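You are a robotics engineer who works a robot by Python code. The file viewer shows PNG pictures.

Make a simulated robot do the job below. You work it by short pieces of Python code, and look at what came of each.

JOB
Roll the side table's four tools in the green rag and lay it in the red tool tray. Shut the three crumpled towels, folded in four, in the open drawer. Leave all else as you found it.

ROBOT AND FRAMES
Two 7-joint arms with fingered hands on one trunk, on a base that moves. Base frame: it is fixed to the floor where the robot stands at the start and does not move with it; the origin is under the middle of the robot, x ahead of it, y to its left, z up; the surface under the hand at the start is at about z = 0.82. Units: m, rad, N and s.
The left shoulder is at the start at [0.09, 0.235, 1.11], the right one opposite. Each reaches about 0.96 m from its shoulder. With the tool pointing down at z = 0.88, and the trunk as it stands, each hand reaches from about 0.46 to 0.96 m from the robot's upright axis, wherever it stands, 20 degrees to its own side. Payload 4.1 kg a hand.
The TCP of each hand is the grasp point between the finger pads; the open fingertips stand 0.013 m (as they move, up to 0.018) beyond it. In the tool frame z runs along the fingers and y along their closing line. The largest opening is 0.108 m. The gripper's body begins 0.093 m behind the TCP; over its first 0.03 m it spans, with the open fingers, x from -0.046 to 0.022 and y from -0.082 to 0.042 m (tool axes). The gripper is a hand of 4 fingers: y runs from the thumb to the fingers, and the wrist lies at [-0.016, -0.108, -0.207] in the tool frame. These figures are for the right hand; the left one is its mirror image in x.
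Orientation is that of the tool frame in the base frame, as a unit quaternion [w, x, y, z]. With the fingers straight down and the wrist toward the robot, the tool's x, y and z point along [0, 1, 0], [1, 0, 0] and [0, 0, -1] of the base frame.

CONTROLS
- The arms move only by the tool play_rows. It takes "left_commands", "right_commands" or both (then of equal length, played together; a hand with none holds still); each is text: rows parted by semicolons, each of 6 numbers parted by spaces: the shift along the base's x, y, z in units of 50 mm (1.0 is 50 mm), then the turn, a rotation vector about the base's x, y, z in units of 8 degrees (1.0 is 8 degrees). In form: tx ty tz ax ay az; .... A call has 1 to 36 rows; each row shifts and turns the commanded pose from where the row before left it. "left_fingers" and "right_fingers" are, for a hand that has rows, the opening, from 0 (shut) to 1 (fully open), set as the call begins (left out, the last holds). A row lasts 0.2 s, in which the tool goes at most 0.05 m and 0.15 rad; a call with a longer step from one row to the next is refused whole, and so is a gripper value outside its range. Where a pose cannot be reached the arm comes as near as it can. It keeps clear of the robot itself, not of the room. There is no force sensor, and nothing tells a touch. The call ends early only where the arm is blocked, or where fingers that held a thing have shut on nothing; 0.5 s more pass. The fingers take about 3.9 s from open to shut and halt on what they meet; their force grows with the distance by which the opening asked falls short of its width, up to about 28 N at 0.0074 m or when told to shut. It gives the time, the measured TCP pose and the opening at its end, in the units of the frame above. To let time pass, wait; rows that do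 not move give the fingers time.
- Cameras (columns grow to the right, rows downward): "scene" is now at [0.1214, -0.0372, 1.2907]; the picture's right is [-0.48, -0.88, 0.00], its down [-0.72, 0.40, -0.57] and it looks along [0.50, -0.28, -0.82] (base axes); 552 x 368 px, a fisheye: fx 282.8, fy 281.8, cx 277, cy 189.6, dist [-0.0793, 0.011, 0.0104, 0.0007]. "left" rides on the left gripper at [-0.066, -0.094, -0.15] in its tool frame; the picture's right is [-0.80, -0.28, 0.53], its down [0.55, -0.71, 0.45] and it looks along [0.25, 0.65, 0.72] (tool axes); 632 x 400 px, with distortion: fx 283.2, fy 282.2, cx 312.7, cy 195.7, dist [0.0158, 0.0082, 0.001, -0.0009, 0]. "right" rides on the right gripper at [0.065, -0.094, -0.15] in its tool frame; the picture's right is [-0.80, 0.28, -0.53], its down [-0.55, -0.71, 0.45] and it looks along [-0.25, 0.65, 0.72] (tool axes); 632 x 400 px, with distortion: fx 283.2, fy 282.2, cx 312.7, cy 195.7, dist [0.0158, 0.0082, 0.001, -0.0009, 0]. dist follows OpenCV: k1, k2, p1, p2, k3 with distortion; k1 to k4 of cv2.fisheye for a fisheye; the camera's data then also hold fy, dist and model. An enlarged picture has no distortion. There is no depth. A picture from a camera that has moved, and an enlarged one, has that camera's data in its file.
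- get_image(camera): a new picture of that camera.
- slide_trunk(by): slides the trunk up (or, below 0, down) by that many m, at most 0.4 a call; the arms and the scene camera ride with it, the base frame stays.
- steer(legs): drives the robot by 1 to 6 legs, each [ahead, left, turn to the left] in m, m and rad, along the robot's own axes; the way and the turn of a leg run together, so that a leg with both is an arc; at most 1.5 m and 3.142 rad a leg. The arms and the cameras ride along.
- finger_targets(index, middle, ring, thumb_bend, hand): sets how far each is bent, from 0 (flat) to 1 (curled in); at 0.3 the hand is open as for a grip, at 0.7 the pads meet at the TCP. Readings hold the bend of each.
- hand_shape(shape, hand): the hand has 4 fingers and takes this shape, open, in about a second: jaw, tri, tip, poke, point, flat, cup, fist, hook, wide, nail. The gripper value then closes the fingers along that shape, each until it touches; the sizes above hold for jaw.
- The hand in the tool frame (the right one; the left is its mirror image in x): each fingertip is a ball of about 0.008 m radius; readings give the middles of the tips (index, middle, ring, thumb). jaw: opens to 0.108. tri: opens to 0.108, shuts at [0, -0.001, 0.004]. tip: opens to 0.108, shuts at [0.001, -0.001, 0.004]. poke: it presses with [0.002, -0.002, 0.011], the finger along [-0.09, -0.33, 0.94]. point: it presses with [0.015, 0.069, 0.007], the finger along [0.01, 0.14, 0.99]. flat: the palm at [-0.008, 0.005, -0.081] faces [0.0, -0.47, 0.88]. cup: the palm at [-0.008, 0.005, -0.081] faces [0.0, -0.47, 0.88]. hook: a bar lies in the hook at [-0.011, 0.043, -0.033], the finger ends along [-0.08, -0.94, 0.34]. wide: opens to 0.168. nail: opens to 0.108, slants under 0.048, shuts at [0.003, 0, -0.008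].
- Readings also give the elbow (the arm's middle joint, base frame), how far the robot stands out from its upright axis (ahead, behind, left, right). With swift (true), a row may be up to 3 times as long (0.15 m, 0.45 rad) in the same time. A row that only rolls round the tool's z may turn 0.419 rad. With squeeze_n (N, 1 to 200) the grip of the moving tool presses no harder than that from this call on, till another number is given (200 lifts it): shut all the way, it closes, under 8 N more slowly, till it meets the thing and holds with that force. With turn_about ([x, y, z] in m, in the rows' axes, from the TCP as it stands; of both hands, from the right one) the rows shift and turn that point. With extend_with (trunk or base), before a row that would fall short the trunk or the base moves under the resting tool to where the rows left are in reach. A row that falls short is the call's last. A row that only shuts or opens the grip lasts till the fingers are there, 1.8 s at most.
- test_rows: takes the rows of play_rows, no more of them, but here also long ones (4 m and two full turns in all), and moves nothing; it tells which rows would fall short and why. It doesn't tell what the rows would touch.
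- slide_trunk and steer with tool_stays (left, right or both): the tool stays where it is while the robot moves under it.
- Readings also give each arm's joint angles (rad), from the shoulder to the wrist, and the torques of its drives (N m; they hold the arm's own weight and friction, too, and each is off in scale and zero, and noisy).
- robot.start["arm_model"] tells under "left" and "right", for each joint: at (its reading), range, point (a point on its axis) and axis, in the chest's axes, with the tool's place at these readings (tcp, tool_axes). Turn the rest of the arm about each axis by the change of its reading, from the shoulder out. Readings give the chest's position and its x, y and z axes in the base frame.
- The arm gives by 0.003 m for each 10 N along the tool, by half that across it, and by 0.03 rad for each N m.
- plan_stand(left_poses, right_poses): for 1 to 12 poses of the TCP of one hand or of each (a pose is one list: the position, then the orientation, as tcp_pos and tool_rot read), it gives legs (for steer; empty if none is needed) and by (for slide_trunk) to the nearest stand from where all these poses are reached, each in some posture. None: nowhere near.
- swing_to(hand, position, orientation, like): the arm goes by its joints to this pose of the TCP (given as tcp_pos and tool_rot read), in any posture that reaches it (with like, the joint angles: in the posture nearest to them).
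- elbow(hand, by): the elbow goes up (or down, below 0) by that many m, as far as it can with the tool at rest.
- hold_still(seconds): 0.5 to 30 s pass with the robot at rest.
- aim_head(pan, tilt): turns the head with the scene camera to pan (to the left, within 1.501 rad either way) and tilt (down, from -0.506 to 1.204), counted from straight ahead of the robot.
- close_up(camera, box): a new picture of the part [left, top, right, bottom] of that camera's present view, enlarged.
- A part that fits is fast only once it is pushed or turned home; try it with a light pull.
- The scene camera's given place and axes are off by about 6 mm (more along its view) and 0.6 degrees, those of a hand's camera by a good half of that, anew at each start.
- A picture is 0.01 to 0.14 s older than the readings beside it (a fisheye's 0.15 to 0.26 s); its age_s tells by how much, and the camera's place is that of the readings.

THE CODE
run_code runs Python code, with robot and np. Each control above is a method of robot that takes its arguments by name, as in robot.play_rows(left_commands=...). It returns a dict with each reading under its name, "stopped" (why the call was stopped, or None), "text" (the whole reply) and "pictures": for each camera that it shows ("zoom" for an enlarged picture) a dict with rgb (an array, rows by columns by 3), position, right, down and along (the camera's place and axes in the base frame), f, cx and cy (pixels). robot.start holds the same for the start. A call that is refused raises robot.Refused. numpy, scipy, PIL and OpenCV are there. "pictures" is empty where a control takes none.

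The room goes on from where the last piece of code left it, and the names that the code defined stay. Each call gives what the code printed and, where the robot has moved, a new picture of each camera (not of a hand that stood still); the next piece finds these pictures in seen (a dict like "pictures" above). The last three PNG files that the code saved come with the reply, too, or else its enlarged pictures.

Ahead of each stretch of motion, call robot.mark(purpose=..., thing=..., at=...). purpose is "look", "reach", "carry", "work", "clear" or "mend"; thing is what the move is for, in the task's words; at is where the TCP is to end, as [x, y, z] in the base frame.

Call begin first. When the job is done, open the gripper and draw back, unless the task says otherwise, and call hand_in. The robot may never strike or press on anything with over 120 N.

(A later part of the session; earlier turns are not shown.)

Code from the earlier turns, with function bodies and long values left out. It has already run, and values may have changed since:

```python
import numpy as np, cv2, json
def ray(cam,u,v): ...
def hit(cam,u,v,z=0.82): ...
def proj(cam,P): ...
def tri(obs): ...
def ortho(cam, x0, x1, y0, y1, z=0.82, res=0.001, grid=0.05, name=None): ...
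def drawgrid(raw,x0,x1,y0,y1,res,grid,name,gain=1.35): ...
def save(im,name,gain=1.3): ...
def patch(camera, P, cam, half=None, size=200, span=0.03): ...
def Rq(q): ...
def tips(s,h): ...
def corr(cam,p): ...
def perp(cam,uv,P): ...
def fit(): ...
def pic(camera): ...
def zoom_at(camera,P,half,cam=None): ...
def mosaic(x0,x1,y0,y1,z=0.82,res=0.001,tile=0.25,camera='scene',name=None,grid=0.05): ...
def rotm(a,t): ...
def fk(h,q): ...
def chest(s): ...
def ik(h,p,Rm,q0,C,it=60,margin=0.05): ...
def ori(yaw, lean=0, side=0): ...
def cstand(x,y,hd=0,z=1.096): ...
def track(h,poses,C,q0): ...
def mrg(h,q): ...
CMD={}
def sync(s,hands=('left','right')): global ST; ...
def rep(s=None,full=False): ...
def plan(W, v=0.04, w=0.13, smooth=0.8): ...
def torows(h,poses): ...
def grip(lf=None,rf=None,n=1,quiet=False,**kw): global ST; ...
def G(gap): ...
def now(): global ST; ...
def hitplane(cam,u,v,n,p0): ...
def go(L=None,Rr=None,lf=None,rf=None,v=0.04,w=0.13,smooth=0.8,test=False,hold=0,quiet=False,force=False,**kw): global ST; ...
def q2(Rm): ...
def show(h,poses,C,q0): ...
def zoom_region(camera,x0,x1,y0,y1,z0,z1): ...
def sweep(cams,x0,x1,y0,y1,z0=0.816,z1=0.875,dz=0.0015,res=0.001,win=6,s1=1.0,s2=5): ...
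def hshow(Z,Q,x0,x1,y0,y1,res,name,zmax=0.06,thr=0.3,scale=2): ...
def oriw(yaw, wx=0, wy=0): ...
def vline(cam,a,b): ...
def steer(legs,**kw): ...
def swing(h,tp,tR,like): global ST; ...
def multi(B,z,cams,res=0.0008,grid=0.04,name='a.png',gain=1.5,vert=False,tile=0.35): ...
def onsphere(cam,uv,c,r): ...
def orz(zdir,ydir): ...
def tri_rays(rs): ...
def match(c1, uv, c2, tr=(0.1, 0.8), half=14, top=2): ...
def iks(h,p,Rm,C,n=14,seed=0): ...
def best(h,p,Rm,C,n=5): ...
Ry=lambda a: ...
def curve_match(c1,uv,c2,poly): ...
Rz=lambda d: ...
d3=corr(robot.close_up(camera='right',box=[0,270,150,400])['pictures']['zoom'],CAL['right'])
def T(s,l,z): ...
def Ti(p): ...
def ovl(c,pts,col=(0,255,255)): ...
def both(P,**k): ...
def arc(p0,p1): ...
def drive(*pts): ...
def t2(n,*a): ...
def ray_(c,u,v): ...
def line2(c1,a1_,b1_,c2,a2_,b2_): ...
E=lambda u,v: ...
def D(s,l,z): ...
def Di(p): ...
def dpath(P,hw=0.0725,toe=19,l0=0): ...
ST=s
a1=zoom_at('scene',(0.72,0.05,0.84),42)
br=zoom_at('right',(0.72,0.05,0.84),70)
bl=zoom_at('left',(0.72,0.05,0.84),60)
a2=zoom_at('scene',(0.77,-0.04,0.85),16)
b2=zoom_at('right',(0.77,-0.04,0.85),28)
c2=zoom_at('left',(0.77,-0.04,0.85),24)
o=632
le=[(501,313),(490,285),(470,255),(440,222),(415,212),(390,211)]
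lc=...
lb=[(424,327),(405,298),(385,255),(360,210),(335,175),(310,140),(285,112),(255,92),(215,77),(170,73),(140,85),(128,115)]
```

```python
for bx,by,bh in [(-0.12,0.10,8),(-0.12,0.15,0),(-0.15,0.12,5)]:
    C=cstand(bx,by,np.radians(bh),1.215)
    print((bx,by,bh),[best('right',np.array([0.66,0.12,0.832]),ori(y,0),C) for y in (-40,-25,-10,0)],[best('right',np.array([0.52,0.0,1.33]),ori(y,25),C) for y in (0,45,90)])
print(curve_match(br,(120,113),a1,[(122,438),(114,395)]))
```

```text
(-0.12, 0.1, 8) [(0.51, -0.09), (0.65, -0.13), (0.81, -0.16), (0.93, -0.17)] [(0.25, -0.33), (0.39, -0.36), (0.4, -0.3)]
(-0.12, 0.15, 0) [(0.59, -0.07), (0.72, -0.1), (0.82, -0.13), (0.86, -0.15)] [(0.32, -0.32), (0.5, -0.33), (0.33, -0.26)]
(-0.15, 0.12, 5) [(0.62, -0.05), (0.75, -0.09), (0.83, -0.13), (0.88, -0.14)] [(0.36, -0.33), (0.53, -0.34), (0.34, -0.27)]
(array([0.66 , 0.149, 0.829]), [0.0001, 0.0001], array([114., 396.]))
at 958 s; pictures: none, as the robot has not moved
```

```python
robot.mark(purpose='reach',thing='red towel',at=[0.66,0.12,0.832])
drive((-0.15,0.11,2))
L=[((0.44,0.36,1.03),ori(-20,20,-15))]
Rr=[((0.60,0.09,0.93),ori(-15,10))]
go(L,Rr,rf=G(0.027),v=0.035,hold=1)
a1=zoom_at('scene',(0.67,0.12,0.83),30); br=zoom_at('right',(0.66,0.12,0.83),90); bl=zoom_at('left',(0.66,0.12,0.83),55)
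save(a1,'c.png',1.6); save([br,bl],'d.png',1.8)
```

```text
[[0.0264, 0.1392, 0.1649]]
l [0.4354, 0.3363, 1.0088] err [0.0, 0.0, 0.0] 0.0deg gap 0.0213 q [1.34, 1.4, -1.78, 2.32, -0.02, -0.75, 1.77] elb [0.11, 0.68, 1.28]
r [0.4581, -0.0429, 1.0098] err [0.0, 0.0, 0.0] 0.0deg gap 0.0213 q [1.21, 1.34, -1.6, 2.31, 0.07, -0.78, 1.64] elb [0.17, -0.44, 1.25]
t 960.2 stopped None base [-0.1519, 0.108, 0.04] chest z 1.2157
l [0.4394, 0.3581, 1.03] err [-0.6, -1.9, 0.0] 0.3deg gap 0.0213 q [1.31, 1.52, -1.72, 2.19, 0.09, -0.28, 1.8] elb [0.07, 0.7, 1.29]
r [0.5997, 0.0883, 0.9297] err [-0.3, -1.7, -0.3] 0.2deg gap 0.0255 q [1.37, 0.59, -1.57, 1.65, 0.6, -1.4, 1.88] elb [0.32, -0.2, 1.18]
t 963.0 stopped None base [-0.1519, 0.1078, 0.04] chest z 1.2148
at 963 s; pictures: scene, right, left, c.png, d.png
```

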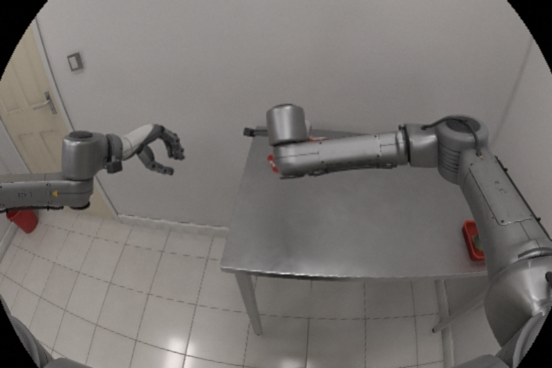

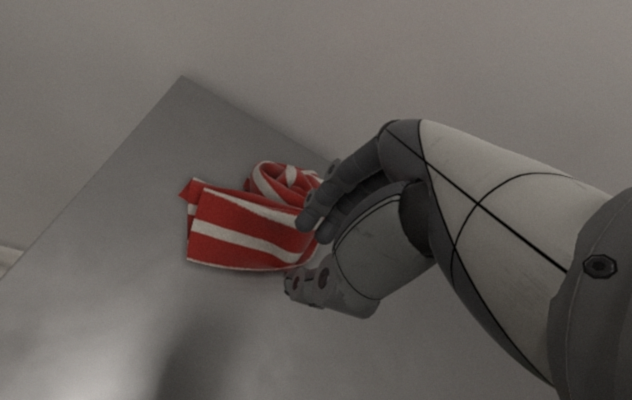

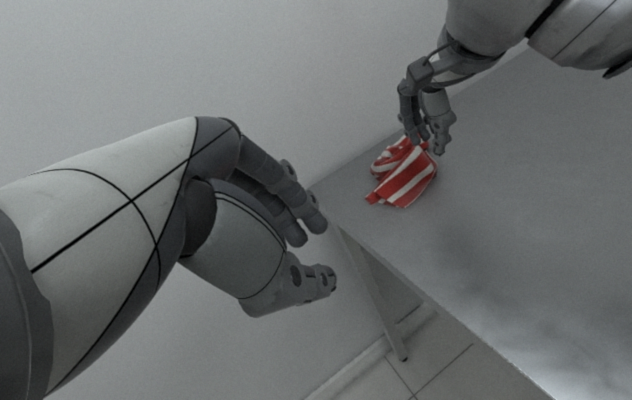

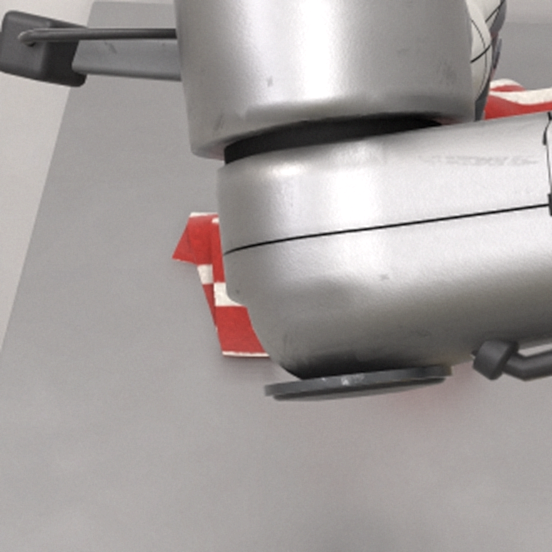

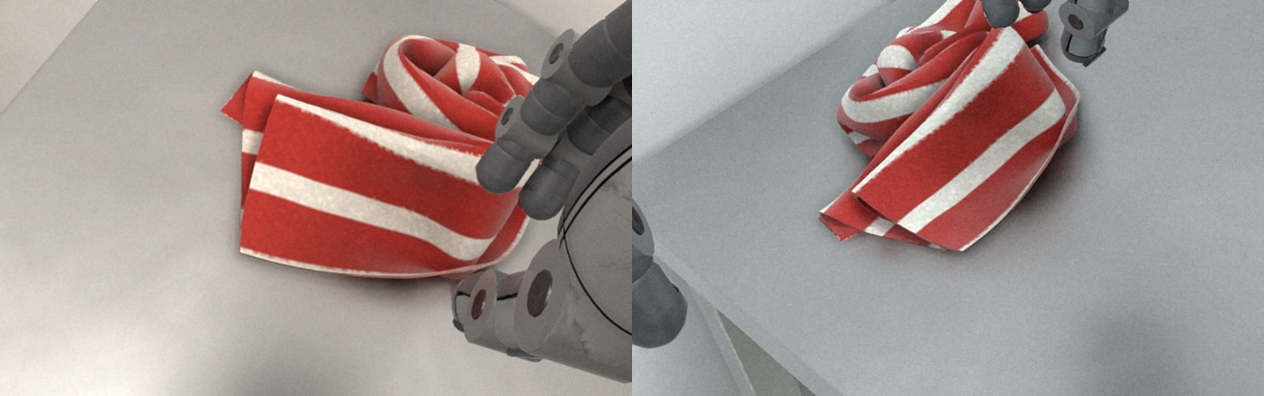

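```python
br=zoom_at('right',(0.67,0.15,0.83),45); bl=zoom_at('left',(0.67,0.15,0.83),28); a1=zoom_at('scene',(0.67,0.15,0.83),14)
save(a1,'c.png',1.6); save([br,bl],'d.png',1.9)
```

```text
at 963 s; pictures: c.png, d.png
```

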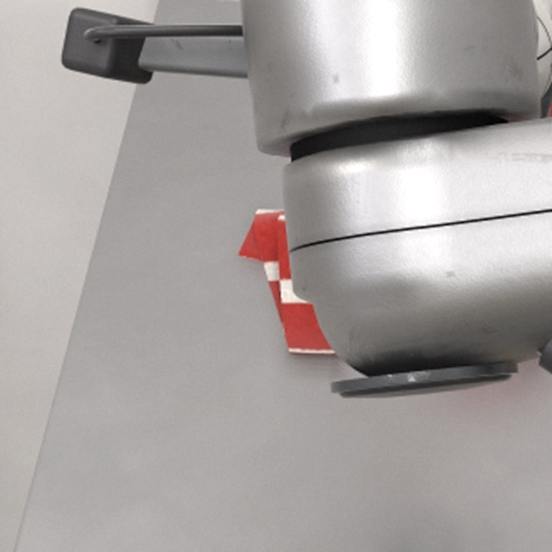

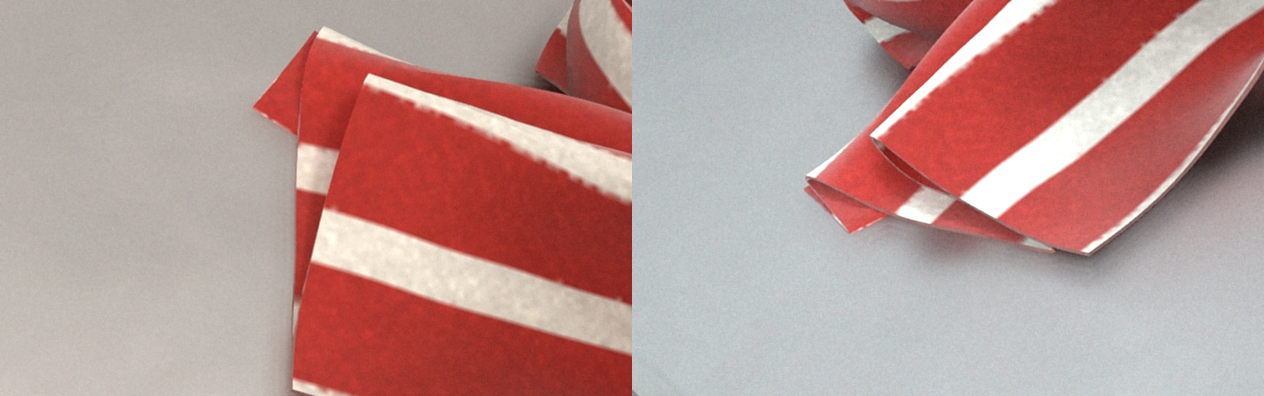

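```python
o=632
An=tri([(br,293,390),(bl,1090-o,254),(a1,289,351)]); print('A',An)
print('fold1',tri([(br,368,74),(bl,871-o,135)]),'fold3',tri([(br,322,28),(bl,807-o,178)]),'D',tri([(br,253,107),(bl,850-o,233),(a1,239,257)]),'fold2',tri([(br,293,335),(bl,1055-o,250)]))
Ad=hit(d3,478,47,An[0][2]); off=An[0]-Ad; print('offset',off)
for n,uv,zs in [('stripe end',(30,235),(0.829,)),('edge',(0,262),(0.85,0.86)),('edge',(60,252),(0.865,)),('edge',(130,252),(0.875,)),('loop tip',(55,312),(0.83,0.845,0.86)),('loop',(48,296),(0.83,0.845,0.86)),('loop root',(78,262),(0.83,0.845,0.86)),('loop2',(120,275),(0.83,0.845,0.86)),('white corner',(128,322),(0.825,0.84))]:
    print(n,uv,[np.round(hit(d3,*uv,z)+off,3) for z in zs])
print(np.round(d3['position'],2))
b3=zoom_at('left',(0.77,-0.02,0.85),30); save(b3,'c.png',2.0)
```

```text
A (array([0.628885  , 0.14365547, 0.82586045]), [0.0006, 0.0004, 0.0006])
fold1 (array([0.69860556, 0.14992687, 0.84203262]), [0.0004, 0.0004]) fold3 (array([0.72190244, 0.16070039, 0.82542718]), [0.0004, 0.0004]) D (array([0.69479677, 0.16850955, 0.82196689]), [0.0005, 0.0005, 0.0004]) fold2 (array([0.64179894, 0.1450874 , 0.82217012]), [0.0008, 0.0008])
offset [ 0.01734405 -0.00364632  0.        ]
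stripe end (30, 235) [array([ 0.764, -0.048,  0.829])]
edge (0, 262) [array([ 0.768, -0.066,  0.85 ]), array([ 0.764, -0.073,  0.86 ])]
edge (60, 252) [array([ 0.758, -0.056,  0.865])]
edge (130, 252) [array([ 0.754, -0.034,  0.875])]
loop tip (55, 312) [array([ 0.8  , -0.014,  0.83 ]), array([ 0.793, -0.025,  0.845]), array([ 0.787, -0.037,  0.86 ])]
loop (48, 296) [array([ 0.792, -0.022,  0.83 ]), array([ 0.786, -0.033,  0.845]), array([ 0.779, -0.044,  0.86 ])]
loop root (78, 262) [array([ 0.776, -0.02 ,  0.83 ]), array([ 0.77 , -0.031,  0.845]), array([ 0.764, -0.042,  0.86 ])]
loop2 (120, 275) [array([0.783, 0.004, 0.83 ]), array([ 0.777, -0.007,  0.845]), array([ 0.77 , -0.019,  0.86 ])]
white corner (128, 322) [array([0.809, 0.029, 0.825]), array([0.802, 0.017, 0.84 ])]
[ 0.55 -0.41  1.36]
at 963 s; pictures: c.png
```

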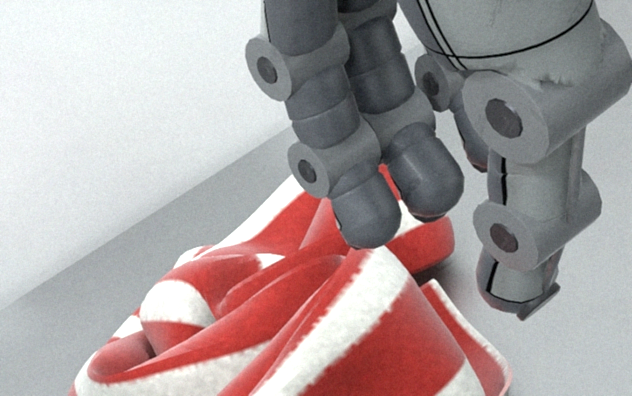

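```python
C=chest(ST); qr=np.array(ST['right_joint angles'])
print([(y,best('right',np.array([0.635,0.115,0.832]),ori(y,0),C)) for y in (-50,-65,-80,-95)])
show('right',[((0.62,0.10,0.90),ori(-40,5)),((0.635,0.115,0.87),ori(-65,0)),((0.635,0.115,0.85),ori(-80,0)),((0.635,0.115,0.832),ori(-92,0))],C,qr)
br2=zoom_at('right',(0.635,0.10,0.83),50); bl2=zoom_at('left',(0.635,0.10,0.83),28)
save([br2,bl2],'d.png',2.0)
```

```text
[(-50, (0.53, -0.04)), (-65, (0.3, 0.05)), (-80, (-1, None)), (-95, (-1, None))]
r [0.62 0.1  0.9 ] err 0.000 [ 1.37  0.35 -1.51  1.26  0.8  -1.58  2.03] elb [ 0.33 -0.11  1.16]
r [0.64 0.12 0.87] err 0.000 [ 1.4   0.02 -1.48  0.59  0.99 -1.59  2.09] elb [0.3  0.01 1.14]
r [0.64 0.12 0.85] err 0.021 [ 1.49 -0.04 -1.89  0.49  1.5  -1.53  2.31] elb [0.29 0.04 1.15]
r [0.64 0.12 0.83] err 0.040 [ 1.47 -0.06 -1.86  0.44  1.53 -1.58  2.46] elb [0.29 0.04 1.14]
at 963 s; pictures: d.png
```

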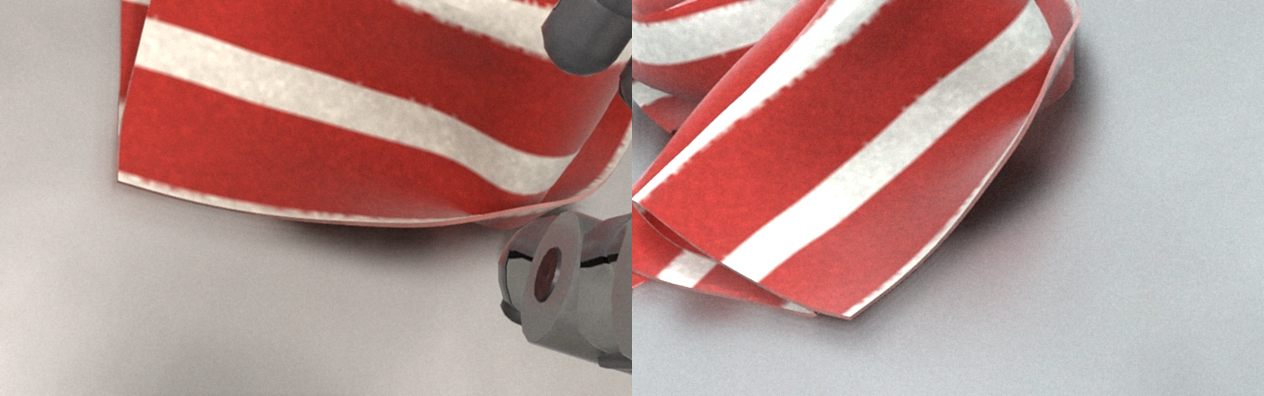

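```python
o=632
pl=[(850-o,318),(875-o,300),(900-o,278),(950-o,230),(1000-o,165),(1040-o,100),(1075-o,35)]
for uv in [(119,181),(160,191),(200,200),(250,209),(300,217),(350,222),(400,224),(480,219),(560,205)]: print(uv,curve_match(br2,uv,bl2,pl))
pl=[(760-o,283),(800-o,240),(850-o,192),(900-o,148),(950-o,118),(1000-o,90),(1050-o,50)]
for uv in [(136,68),(200,88),(260,107),(330,126),(400,148),(460,165)]: print('s1',uv,curve_match(br2,uv,bl2,pl))
```

```text
(119, 181) (array([0.629, 0.143, 0.825]), [0.0, 0.0], array([221., 316.]))
(160, 191) (array([0.63 , 0.134, 0.824]), [0.0, 0.0], array([246., 298.]))
(200, 200) (array([0.63 , 0.125, 0.825]), [0.0, 0.0], array([270., 276.]))
(250, 209) (array([0.631, 0.114, 0.825]), [0.0001, 0.0001], array([297., 250.]))
(300, 217) (array([0.632, 0.102, 0.827]), [0.0001, 0.0001], array([327., 219.]))
(350, 222) (array([0.631, 0.091, 0.831]), [0.0, 0.0], array([354., 183.]))
(400, 224) (array([0.632, 0.08 , 0.835]), [0.0, 0.0], array([379., 147.]))
(480, 219) (array([0.637, 0.061, 0.838]), [0.0, 0.0], array([413.,  91.]))
(560, 205) (array([0.649, 0.036, 0.836]), [0.0, 0.0], array([442.,  37.]))
s1 (136, 68) (array([0.655, 0.147, 0.83 ]), [0.0, 0.0], array([132., 279.]))
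s1 (200, 88) (array([0.649, 0.134, 0.838]), [0.0, 0.0], array([177., 232.]))
s1 (260, 107) (array([0.646, 0.121, 0.844]), [0.0, 0.0], array([218., 192.]))
s1 (330, 126) (array([0.645, 0.105, 0.845]), [0.0, 0.0], array([263., 153.]))
s1 (400, 148) (array([0.648, 0.085, 0.841]), [0.0001, 0.0001], array([311., 122.]))
s1 (460, 165) (array([0.653, 0.066, 0.835]), [0.0, 0.0], array([356.,  97.]))
at 963 s; pictures: none, as the robot has not moved
```

```python
yw=-32; Rg=ori(yw,1)
th=np.array([0.6365,0.1345]); pg=np.array([*(th+0.0215*np.array([np.cos(np.radians(yw)),np.sin(np.radians(yw))])),0.8325])
robot.mark(purpose='reach',thing='red towel',at=pg.round(3).tolist())
go(Rr=[(pg+[-0.004,0,0.05],Rg),(pg+[0,0,0.022],Rg)],v=0.025,quiet=True)
go(Rr=[(pg,Rg)],v=0.008,hold=1)
print(np.round(tips(ST,'right'),4))
br2=zoom_at('right',pg,70); bl2=zoom_at('left',pg,28)
save([br2,bl2],'d.png',2.0)
```

```text
l [0.439, 0.3584, 1.0311] err [-1.0, -1.6, 1.1] 0.3deg gap 0.0213 q [1.31, 1.52, -1.72, 2.19, 0.09, -0.28, 1.8] elb [0.07, 0.7, 1.29]
r [0.6549, 0.1211, 0.8354] err [0.2, -2.0, 2.9] 0.2deg gap 0.0258 q [1.32, 0.22, -1.55, 0.95, 0.81, -1.3, 1.83] elb [0.32, -0.07, 1.12]
t 966.1 stopped None base [-0.1519, 0.1078, 0.04] chest z 1.2156
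[[0.6762 0.1173 0.8322]
 [0.6678 0.1023 0.8319]
 [0.6594 0.0865 0.8368]
 [0.636  0.1316 0.8315]]
at 966 s; pictures: scene, right, d.png
```

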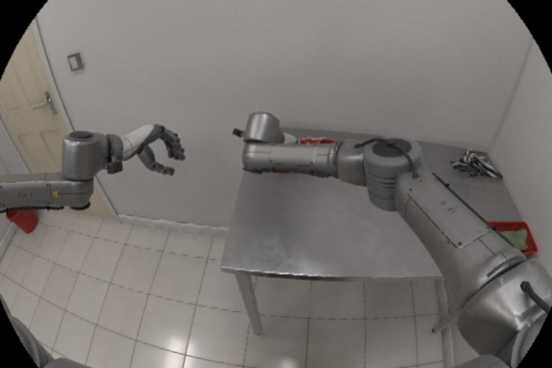

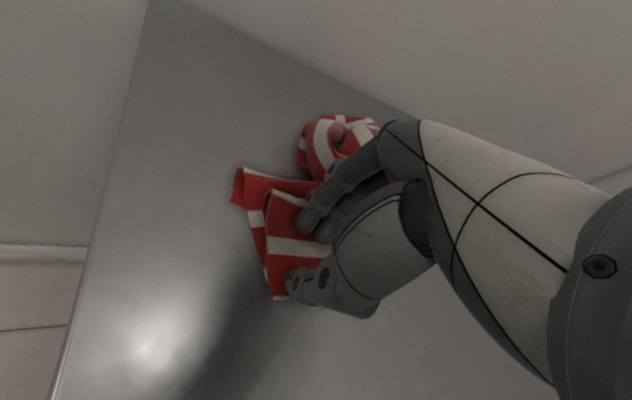

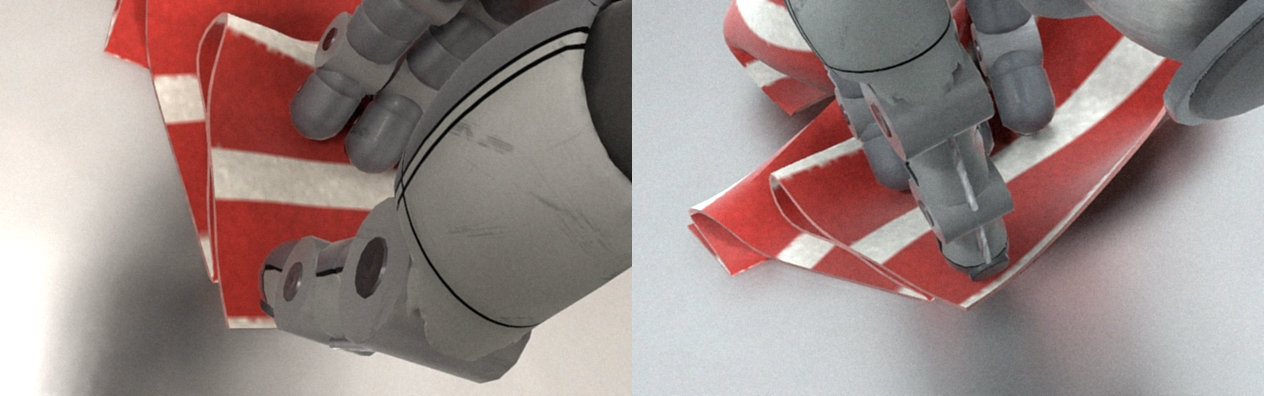

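```python
Rg=ori(yw,4.5); pg[2]=0.8325
go(Rr=[(pg,Rg)],v=0.008,quiet=True)
grip(rf=0,squeeze_n=15)
robot.mark(purpose='work',thing='red towel',at=[0.63,0.13,0.90])
go(Rr=[(pg+[-0.02,0.008,0.06],ori(-28,6))],v=0.015,hold=1)
br2=zoom_at('right',CMD['right'][0]-[0,0,0.02],90); bl2=zoom_at('left',(0.66,0.13,0.86),42)
save([br2,bl2],'d.png',2.0)
```

```text
l [0.4397, 0.3582, 1.0308] err [-0.3, -1.8, 0.8] 0.3deg gap 0.0213 q [1.31, 1.52, -1.72, 2.19, 0.09, -0.28, 1.8] elb [0.07, 0.7, 1.29]
   tips [[-0.009, 0.0193, 0.0042], [0.0094, 0.0193, 0.0032], [0.0271, 0.0192, 0.0003], [0.0006, -0.0181, 0.003]] bend [0.62, 0.62, 0.62, 0.62] tq [17.29, 7.34, 7.84, 2.75, -0.31, 0.03, 0.04]
r [0.6544, 0.121, 0.8327] err [-0.3, -2.1, 0.2] 0.4deg gap 0.0182 q [1.32, 0.22, -1.58, 0.97, 0.75, -1.32, 1.89] elb [0.31, -0.07, 1.12]
   tips [[0.007, 0.0103, 0.0026], [-0.0099, 0.0128, 0.0022], [-0.0274, 0.0131, 0.0], [0.0022, -0.0058, -0.0013]] bend [0.7, 0.67, 0.66, 0.63] tq [24.07, 6.61, 5.9, 0.21, -1.18, -0.35, 0.1]
t 967.9 stopped None base [-0.1519, 0.1078, 0.04] chest z 1.2155
l [0.4397, 0.3583, 1.0307] err [-0.3, -1.7, 0.7] 0.3deg gap 0.0213 q [1.31, 1.52, -1.71, 2.19, 0.08, -0.28, 1.8] elb [0.07, 0.7, 1.29]
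r [0.635, 0.1294, 0.8924] err [0.3, -1.7, -0.1] 0.2deg gap 0.0023 q [1.37, 0.33, -1.55, 1.24, 0.74, -1.43, 1.91] elb [0.32, -0.11, 1.16]
t 970.0 stopped None base [-0.1519, 0.1078, 0.04] chest z 1.2162
at 970 s; pictures: scene, right, d.png
```

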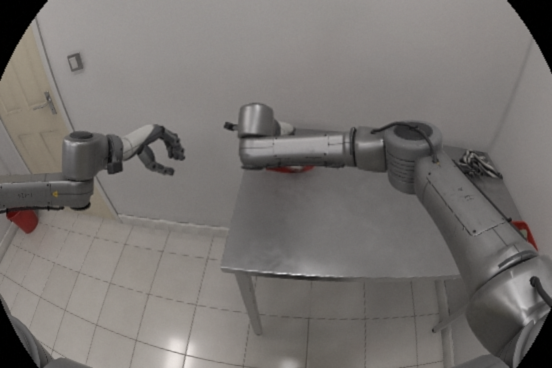

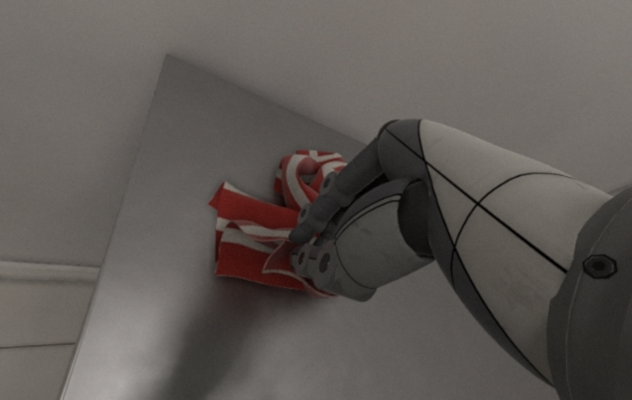

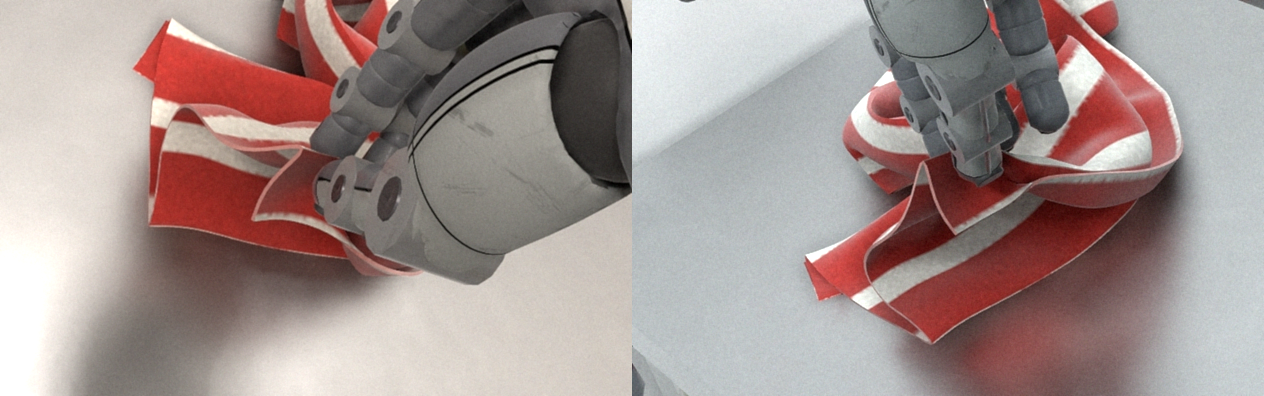

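```python
rep(full=True)
robot.mark(purpose='work',thing='red towel',at=[0.60,0.14,1.15])
Rr=[((0.62,0.14,1.0),ori(-18,12)),((0.60,0.14,1.15),ori(-5,22))]
L=[((0.50,0.36,1.0),ori(-10,10,-40)),((0.57,0.33,0.96),ori(0,5,-65))]
C=chest(ST); show('left',L+[((0.62,0.17,0.9),ori(0,0,-70))],C,np.array(ST['left_joint angles']))
go(L,Rr,lf=G(0.036),v=0.025,w=0.11,hold=2)
a1=zoom_at('scene',(0.63,0.10,0.98),65); bl2=zoom_at('left',(0.63,0.13,0.93),110)
save([a1,bl2],'d.png',1.8)
```

```text
l [0.4397, 0.3583, 1.0307] err [-0.3, -1.7, 0.7] 0.3deg gap 0.0213 q [1.31, 1.52, -1.71, 2.19, 0.08, -0.28, 1.8] elb [0.07, 0.7, 1.29]
   tips [[-0.009, 0.0193, 0.0042], [0.0094, 0.0193, 0.0032], [0.0271, 0.0192, 0.0003], [0.0006, -0.0181, 0.003]] bend [0.62, 0.62, 0.62, 0.62] tq [17.86, 7.03, 7.66, 2.63, -0.25, 0.05, 0.03]
r [0.635, 0.1294, 0.8924] err [0.3, -1.7, -0.1] 0.2deg gap 0.0023 q [1.37, 0.33, -1.55, 1.24, 0.74, -1.43, 1.91] elb [0.32, -0.11, 1.16]
   tips [[0.0077, 0.0077, 0.0037], [-0.0097, 0.0066, 0.0044], [-0.0269, 0.0033, 0.0011], [0.002, -0.0059, 0.0016]] bend [0.7, 0.7, 0.71, 0.69] tq [25.1, 6.68, 7.73, 0.07, -1.49, -0.34, 0.11]
t 970.0 stopped None base [-0.1519, 0.1078, 0.04] chest z 1.2162
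l [0.5  0.36 1.  ] err 0.000 [ 1.24  1.35 -1.7   1.84  0.33  0.1   1.96] elb [0.12 0.68 1.25]
l [0.57 0.33 0.96] err 0.000 [ 0.97  1.08 -1.42  1.51  0.56  0.29  1.98] elb [0.16 0.65 1.14]
l [0.62 0.17 0.9 ] err 0.000 [ 0.99  0.67 -1.4   1.25  0.65  0.2   1.94] elb [0.23 0.53 1.07]
l [0.5697, 0.3282, 0.9603] err [-0.3, -1.8, 0.3] 0.3deg gap 0.0346 q [0.97, 1.09, -1.42, 1.54, 0.58, 0.28, 1.96] elb [0.16, 0.65, 1.15]
r [0.6002, 0.1384, 1.1497] err [0.2, -1.6, -0.3] 0.3deg gap 0.0 q [1.64, 0.65, -1.44, 1.78, 0.67, -1.49, 1.71] elb [0.32, -0.19, 1.3]
t 973.5 stopped None base [-0.1519, 0.1078, 0.04] chest z 1.2161
at 974 s; pictures: scene, right, left, d.png
```

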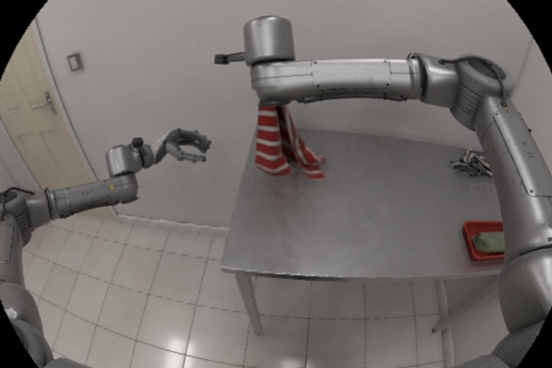

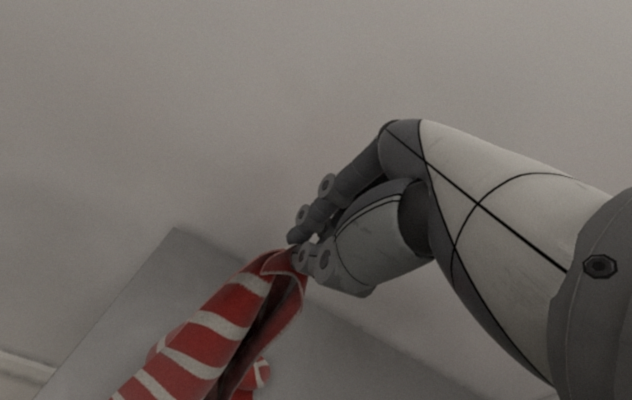

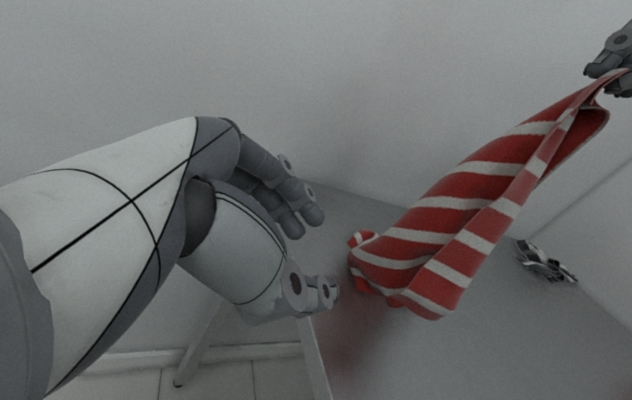

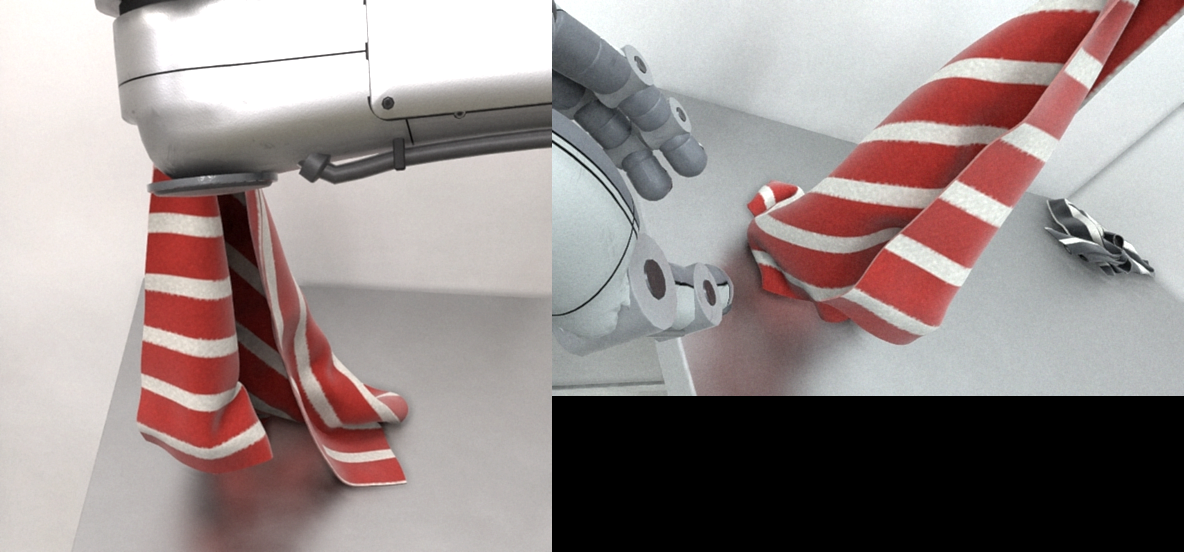

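```python
a2=zoom_at('scene',(0.575,0.13,0.91),24); b2=zoom_at('left',(0.575,0.14,0.91),50)
save([a2,b2],'d.png',1.9)
o=552
s5=[(755-o,255),(790-o,280),(815-o,295),(850-o,292),(880-o,310),(910-o,326),(937-o,332)]
for uv in [(142,428),(170,440),(190,452),(205,455),(220,452)]: print('s5',uv,curve_match(a1,uv,bl2,s5))
s4=[(893-o,243),(925-o,260),(965-o,277)]
for uv in [(143,382),(170,393),(200,402),(215,403)]: print('s4',uv,curve_match(a1,uv,bl2,s4))
print('B',hit(a1,406,483,0.822))
```

```text
s5 (142, 428) (array([0.57 , 0.19 , 0.913]), [0.0, 0.0], array([294., 292.]))
s5 (170, 440) (array([0.603, 0.174, 0.872]), [0.0, 0.0], array([246., 285.]))
s5 (190, 452) (array([0.548, 0.155, 0.912]), [0.0008, 0.0008], array([357., 325.]))
s5 (205, 455) (array([0.551, 0.144, 0.906]), [0.0006, 0.0006], array([357., 325.]))
s5 (220, 452) (array([0.621, 0.136, 0.844]), [0.0, 0.0], array([247., 286.]))
s4 (143, 382) (array([0.573, 0.188, 0.953]), [0.0, 0.0], array([341., 243.]))
s4 (170, 393) (array([0.561, 0.168, 0.953]), [0.0, 0.0], array([377., 262.]))
s4 (200, 402) (array([0.551, 0.147, 0.954]), [0.0, 0.0], array([413., 277.]))
s4 (215, 403) (array([0.558, 0.137, 0.947]), [0.0, 0.0], array([405., 273.]))
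B [ 0.61203077 -0.01381457  0.822     ]
at 977 s; pictures: d.png
```

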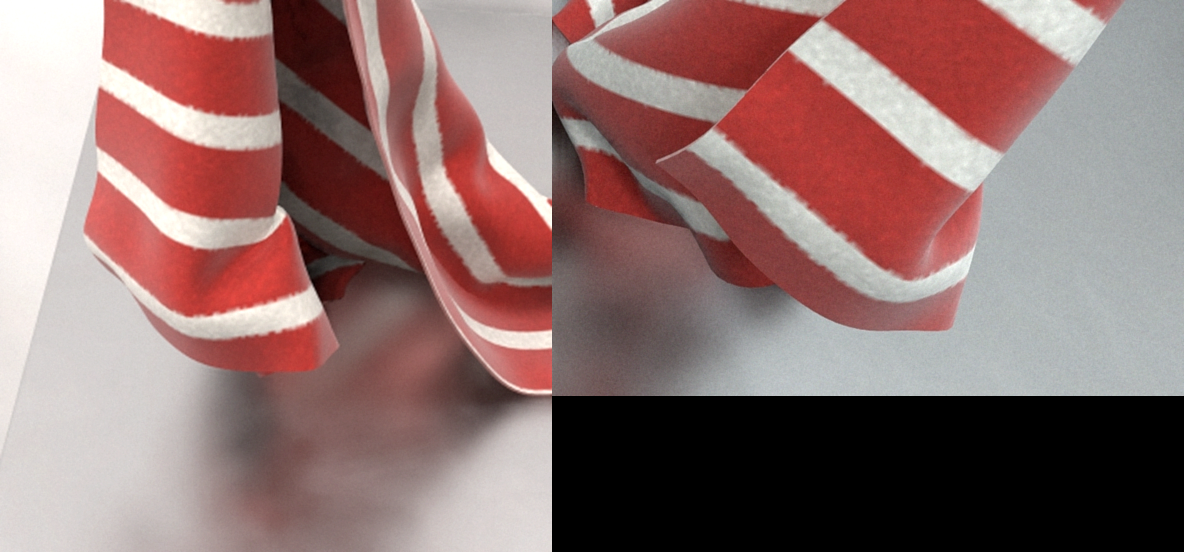

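```python
o=552
print('s5 up',tri([(a2,85,232),(b2,713-o,129)]),'s5 low',tri([(a2,92,254),(b2,692-o,152)]))
print('s4 up',tri([(a2,97,146),(b2,823-o,18)]),'s4 low',tri([(a2,97,174),(b2,789-o,50)]))
s5u=[(713-o,129),(760-o,172),(810-o,215),(860-o,255),(900-o,278),(935-o,275),(975-o,248)]
for uv in [(105,252),(130,276),(160,302),(190,317)]: print('s5u',uv,curve_match(a2,uv,b2,s5u))
p,r=ray_(b2,657-o,162); e=tri([(a2,92,254),(b2,692-o,152)])[0]
for t in np.arange(0.30,0.40,0.01): q=p+t*r; print(np.round(q,3),round(np.linalg.norm(q-e),3),np.round(proj(a2,q)[0]))
s4b=[(1000-o,72),(940-o,132),(870-o,192)]
bk=[(575-o,55),(620-o,80),(680-o,98),(735-o,105)]
print('back sheet',[np.round(hitplane(b2,*uv,np.array([0,1.,0]),np.array([0,y,0])),3) for uv in bk[:1] for y in (0.15,0.17,0.19)])
```

```text
s5 up (array([0.58923837, 0.20480638, 0.9210731 ]), [0.0004, 0.0004]) s5 low (array([0.58991502, 0.20290495, 0.91011553]), [0.0, 0.0])
s4 up (array([0.59178452, 0.1978809 , 0.96032291]), [0.0002, 0.0002]) s4 low (array([0.59184594, 0.19866221, 0.94783294]), [0.0005, 0.0005])
s5u (105, 252) (array([0.581, 0.197, 0.919]), [0.0001, 0.0001], array([195., 160.]))
s5u (130, 276) (array([0.569, 0.186, 0.918]), [0.0, 0.0], array([246., 205.]))
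s5u (160, 302) (array([0.556, 0.174, 0.917]), [0.0, 0.0], array([303., 251.]))
s5u (190, 317) (array([0.549, 0.163, 0.916]), [0.0, 0.0], array([345., 276.]))
[0.587 0.218 0.91 ] 0.015 [ 52. 259.]
[0.591 0.211 0.904] 0.01 [ 73. 264.]
[0.595 0.203 0.899] 0.012 [ 94. 268.]
[0.599 0.196 0.893] 0.02 [114. 272.]
[0.603 0.189 0.888] 0.029 [134. 276.]
[0.607 0.182 0.882] 0.039 [154. 281.]
[0.611 0.174 0.877] 0.049 [173. 285.]
[0.615 0.167 0.871] 0.059 [193. 289.]
[0.619 0.16  0.865] 0.069 [211. 293.]
[0.623 0.153 0.86 ] 0.078 [230. 297.]
[0.627 0.145 0.854] 0.088 [248. 300.]
back sheet [array([0.677, 0.15 , 0.849]), array([0.663, 0.17 , 0.865]), array([0.648, 0.19 , 0.881])]
at 977 s; pictures: none, as the robot has not moved
```

```python
robot.mark(purpose='reach',thing='red towel',at=[0.577,0.194,0.917])
Rl=ori(-25,0,-87)
L=[((0.60,0.27,0.95),ori(-18,2,-80)),((0.602,0.225,0.942),Rl),((0.577,0.191,0.94),Rl),((0.576,0.193,0.917),Rl)]
show('left',L,chest(ST),np.array(ST['left_joint angles']))
go(L,v=0.018,w=0.11,smooth=0.5,hold=1)
print(np.round(tips(ST,'left'),4))
a2=zoom_at('scene',(0.575,0.17,0.92),24); b2=zoom_at('left',(0.577,0.19,0.92),70)
save([a2,b2],'d.png',1.9)
```

```text
l [0.6  0.27 0.95] err 0.000 [ 1.17  0.7  -1.85  0.82  0.64  1.05  2.28] elb [0.26 0.52 1.12]
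l [0.6  0.22 0.94] err 0.004 [ 1.21  0.39 -2.43  0.43  1.19  1.41  2.4 ] elb [0.28 0.43 1.08]
l [0.58 0.19 0.94] err 0.000 [ 1.28  0.52 -2.21  0.83  1.02  1.21  2.21] elb [0.28 0.46 1.13]
l [0.58 0.19 0.92] err 0.000 [ 1.21  0.47 -2.19  0.7   0.98  1.25  2.25] elb [0.28 0.45 1.1 ]
l [0.5758, 0.1912, 0.9171] err [-0.2, -1.8, 0.1] 0.1deg gap 0.0346 q [1.1, 0.51, -1.81, 0.68, 0.6, 1.16, 2.36] elb [0.26, 0.46, 1.07]
r [0.5996, 0.1376, 1.1501] err [-0.4, -2.4, 0.1] 0.2deg gap 0.0 q [1.65, 0.66, -1.45, 1.79, 0.68, -1.48, 1.72] elb [0.32, -0.19, 1.3]
t 981.3 stopped None base [-0.1519, 0.1078, 0.04] chest z 1.216
[[0.5973 0.1765 0.9257]
 [0.5984 0.1766 0.9067]
 [0.5997 0.1823 0.8898]
 [0.5509 0.1995 0.9149]]
at 981 s; pictures: scene, left, d.png
```

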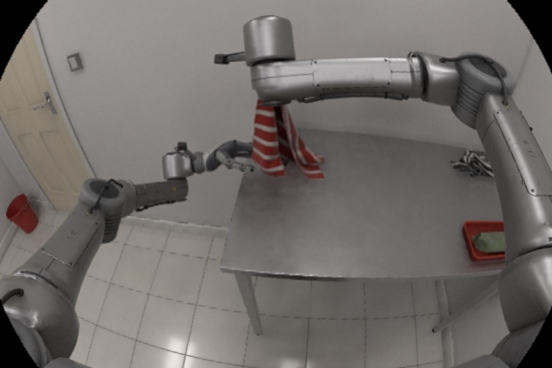

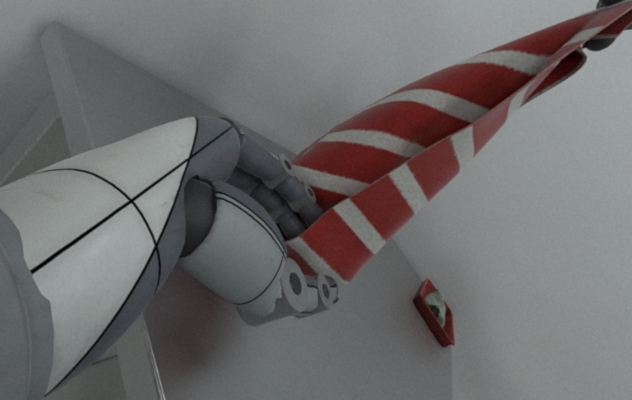

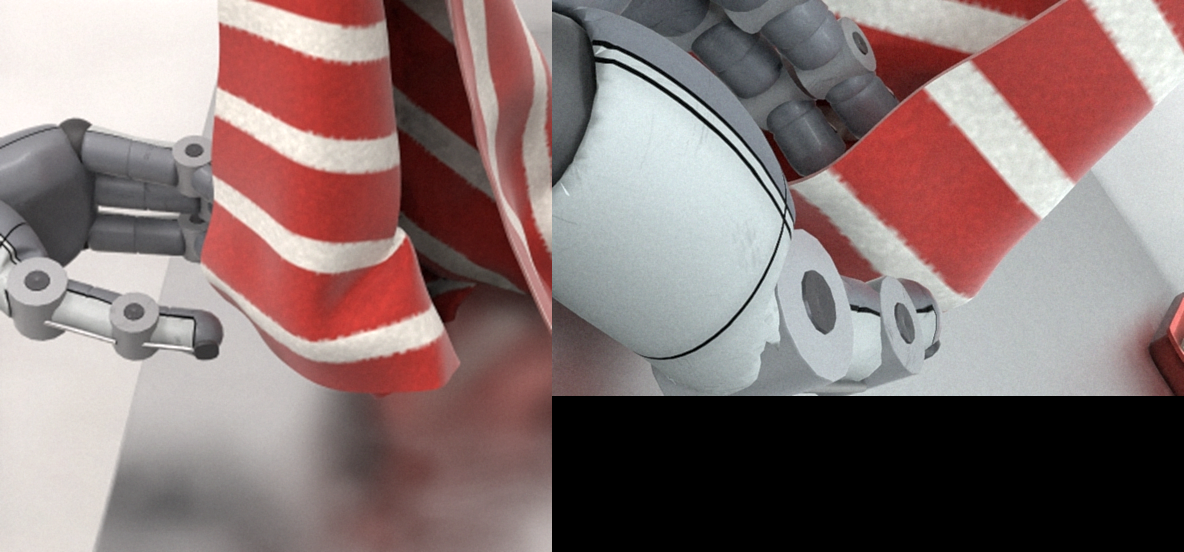

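```python
go([((0.574,0.190,0.916),Rl)],lf=0,v=0.01,hold=7,squeeze_n=15,quiet=True)
rep(full=True)
a2=zoom_at('scene',(0.575,0.17,0.92),24); b2=zoom_at('left',(0.577,0.19,0.92),70)
c2=zoom_at('right',CMD['right'][0],70)
save([a2,b2],'d.png',1.9); save(c2,'c.png',1.9)
```

```text
l [0.5736, 0.1886, 0.9167] err [-0.4, -1.4, 0.7] 0.1deg gap 0.0 q [1.1, 0.52, -1.8, 0.7, 0.59, 1.14, 2.35] elb [0.26, 0.47, 1.07]
   tips [[-0.0091, 0.0026, 0.0049], [0.0091, 0.0007, 0.005], [0.0271, 0.0001, -0.001], [-0.0007, -0.0093, 0.0044]] bend [0.69, 0.71, 0.72, 0.7] tq [27.79, 7.39, 4.0, -0.31, 0.66, 0.7, -0.07]
r [0.5997, 0.1376, 1.1498] err [-0.3, -2.4, -0.2] 0.3deg gap 0.0 q [1.65, 0.66, -1.45, 1.79, 0.68, -1.48, 1.72] elb [0.32, -0.19, 1.3]
   tips [[0.0108, 0.0055, 0.0054], [-0.01, 0.0008, 0.0024], [-0.0269, 0.0001, 0.0013], [0.0022, -0.0038, 0.0024]] bend [0.68, 0.72, 0.72, 0.71] tq [23.9, 8.43, 10.14, -1.68, -1.79, -0.21, 0.13]
t 985.6 stopped None base [-0.1519, 0.1078, 0.04] chest z 1.216
at 986 s; pictures: scene, left, d.png, c.png
```

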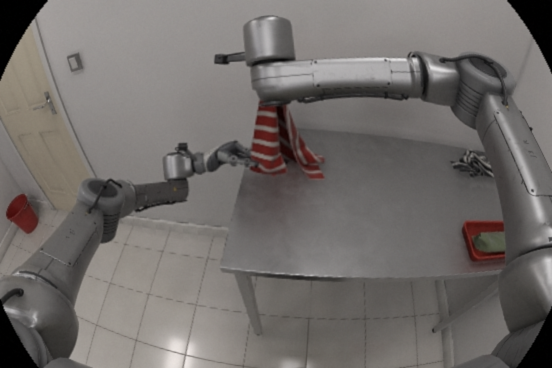

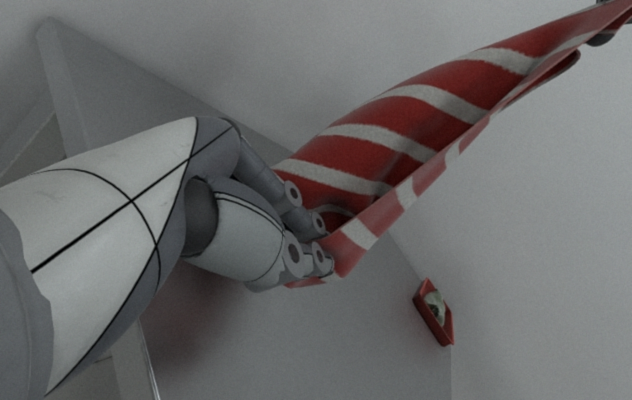

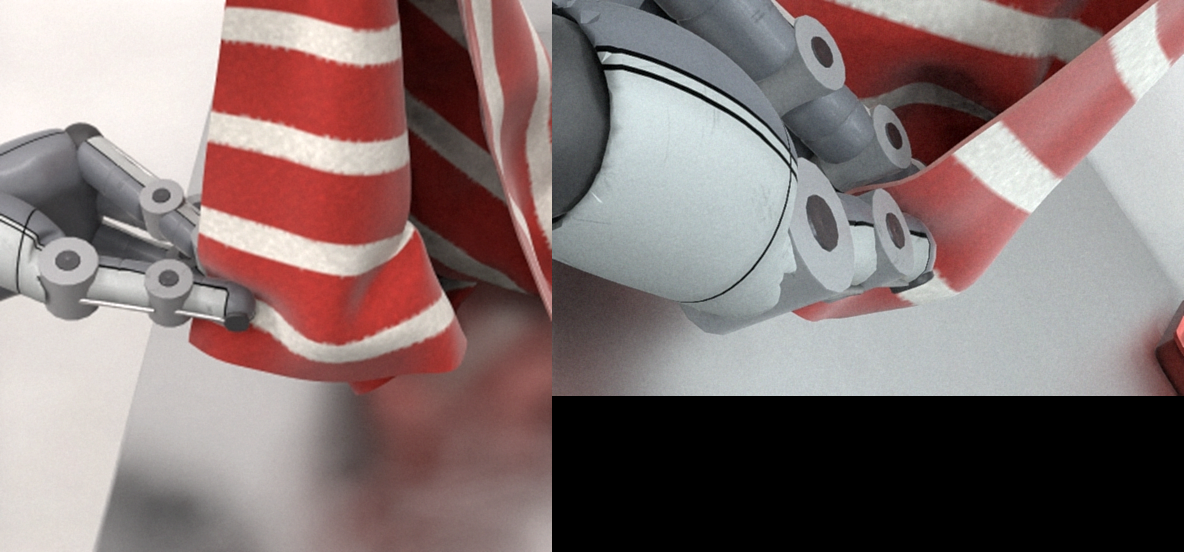

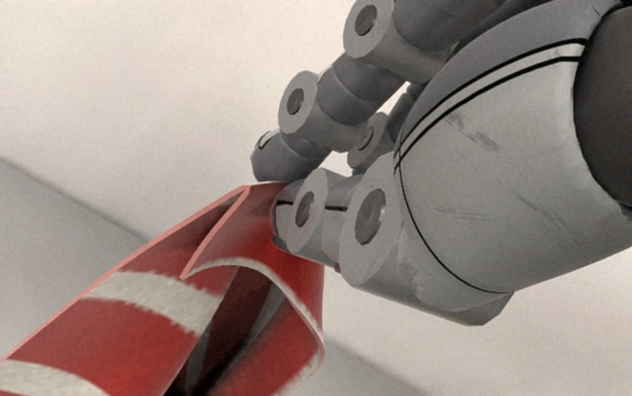

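```python
robot.mark(purpose='work',thing='red towel',at=[0.47,0.22,1.27])
L=[((0.565,0.22,0.97),ori(-20,5,-75)),((0.535,0.24,1.10),ori(-12,15,-45)),((0.495,0.225,1.22),ori(-8,22,-15)),((0.47,0.22,1.27),ori(-5,24,0))]
Rr=[((0.59,0.11,1.17),ori(-3,22)),((0.55,0.06,1.24),ori(0,23)),((0.50,0.005,1.27),ori(3,24)),((0.47,-0.008,1.27),ori(5,24))]
go(L,Rr,v=0.028,w=0.11,hold=3)
a1=zoom_at('scene',(0.48,0.105,1.08),120)
save(a1,'c.png',1.5)
```

```text
l [0.4703, 0.2181, 1.2702] err [0.3, -1.9, 0.2] 0.4deg gap 0.0 q [2.44, 1.08, -2.17, 2.28, 0.86, -0.9, 1.93] elb [0.12, 0.53, 1.53]
r [0.4704, -0.0108, 1.27] err [0.4, -2.8, 0.0] 0.4deg gap 0.0 q [1.7, 1.24, -1.25, 2.36, 0.89, -1.41, 1.56] elb [0.2, -0.37, 1.37]
t 991.2 stopped None base [-0.1519, 0.1078, 0.04] chest z 1.2157
at 991 s; pictures: scene, right, left, c.png
```

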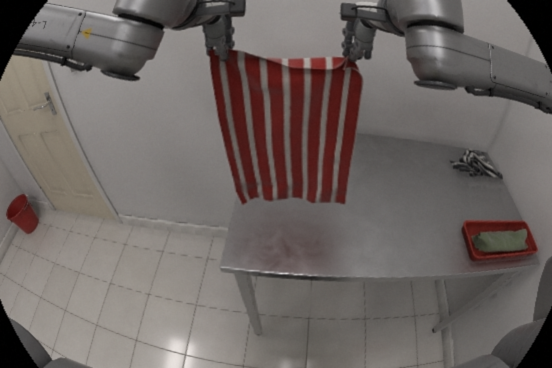

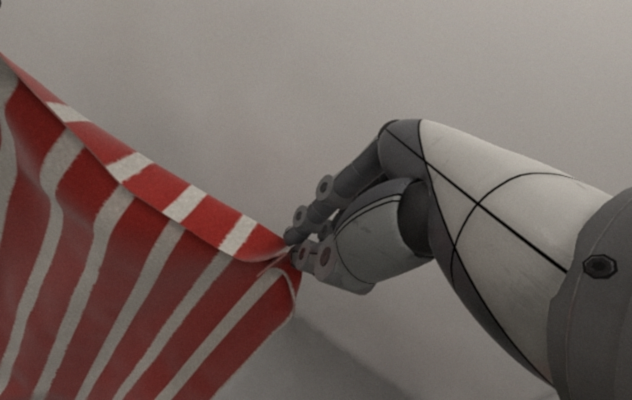

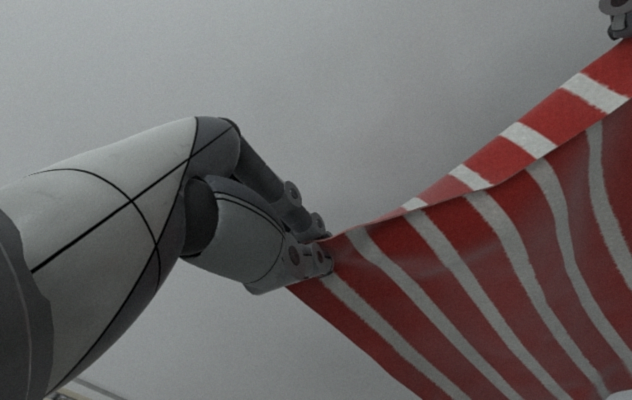

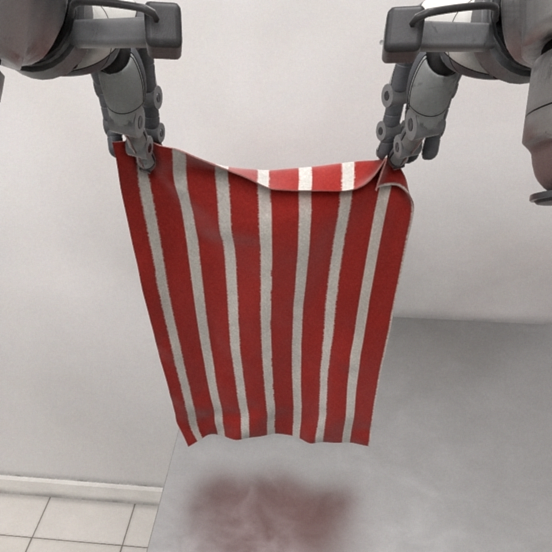

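```python
robot.mark(purpose='work',thing='red towel',at=[0.24,-0.02,1.27])
drive((-0.375,-0.09,-3.8))
s=robot.aim_head(pan=0,tilt=0.75); ST=s
m=mosaic(0.15,0.55,-0.8,0.35,z=0.82,res=0.001,camera='scene',name='d.png',grid=0.05)
a1=zoom_at('scene',(0.25,-0.13,1.08),120); save(a1,'c.png',1.5)
```

```text
[[-0.2206, -0.2008, -0.1063]]
l [0.2594, -0.0512, 1.2703] err [0.0, 0.0, 0.0] 0.0deg gap 0.0 q [2.44, 1.08, -2.17, 2.28, 0.86, -0.9, 1.93] elb [-0.06, 0.29, 1.53]
r [0.2334, -0.2786, 1.27] err [0.0, 0.0, 0.0] 0.0deg gap 0.0 q [1.71, 1.24, -1.25, 2.36, 0.89, -1.41, 1.56] elb [-0.07, -0.61, 1.37]
t 993.9 stopped None base [-0.3682, -0.0902, -0.074] chest z 1.2158
at 996 s; pictures: scene, right, left, d.png, c.png
```

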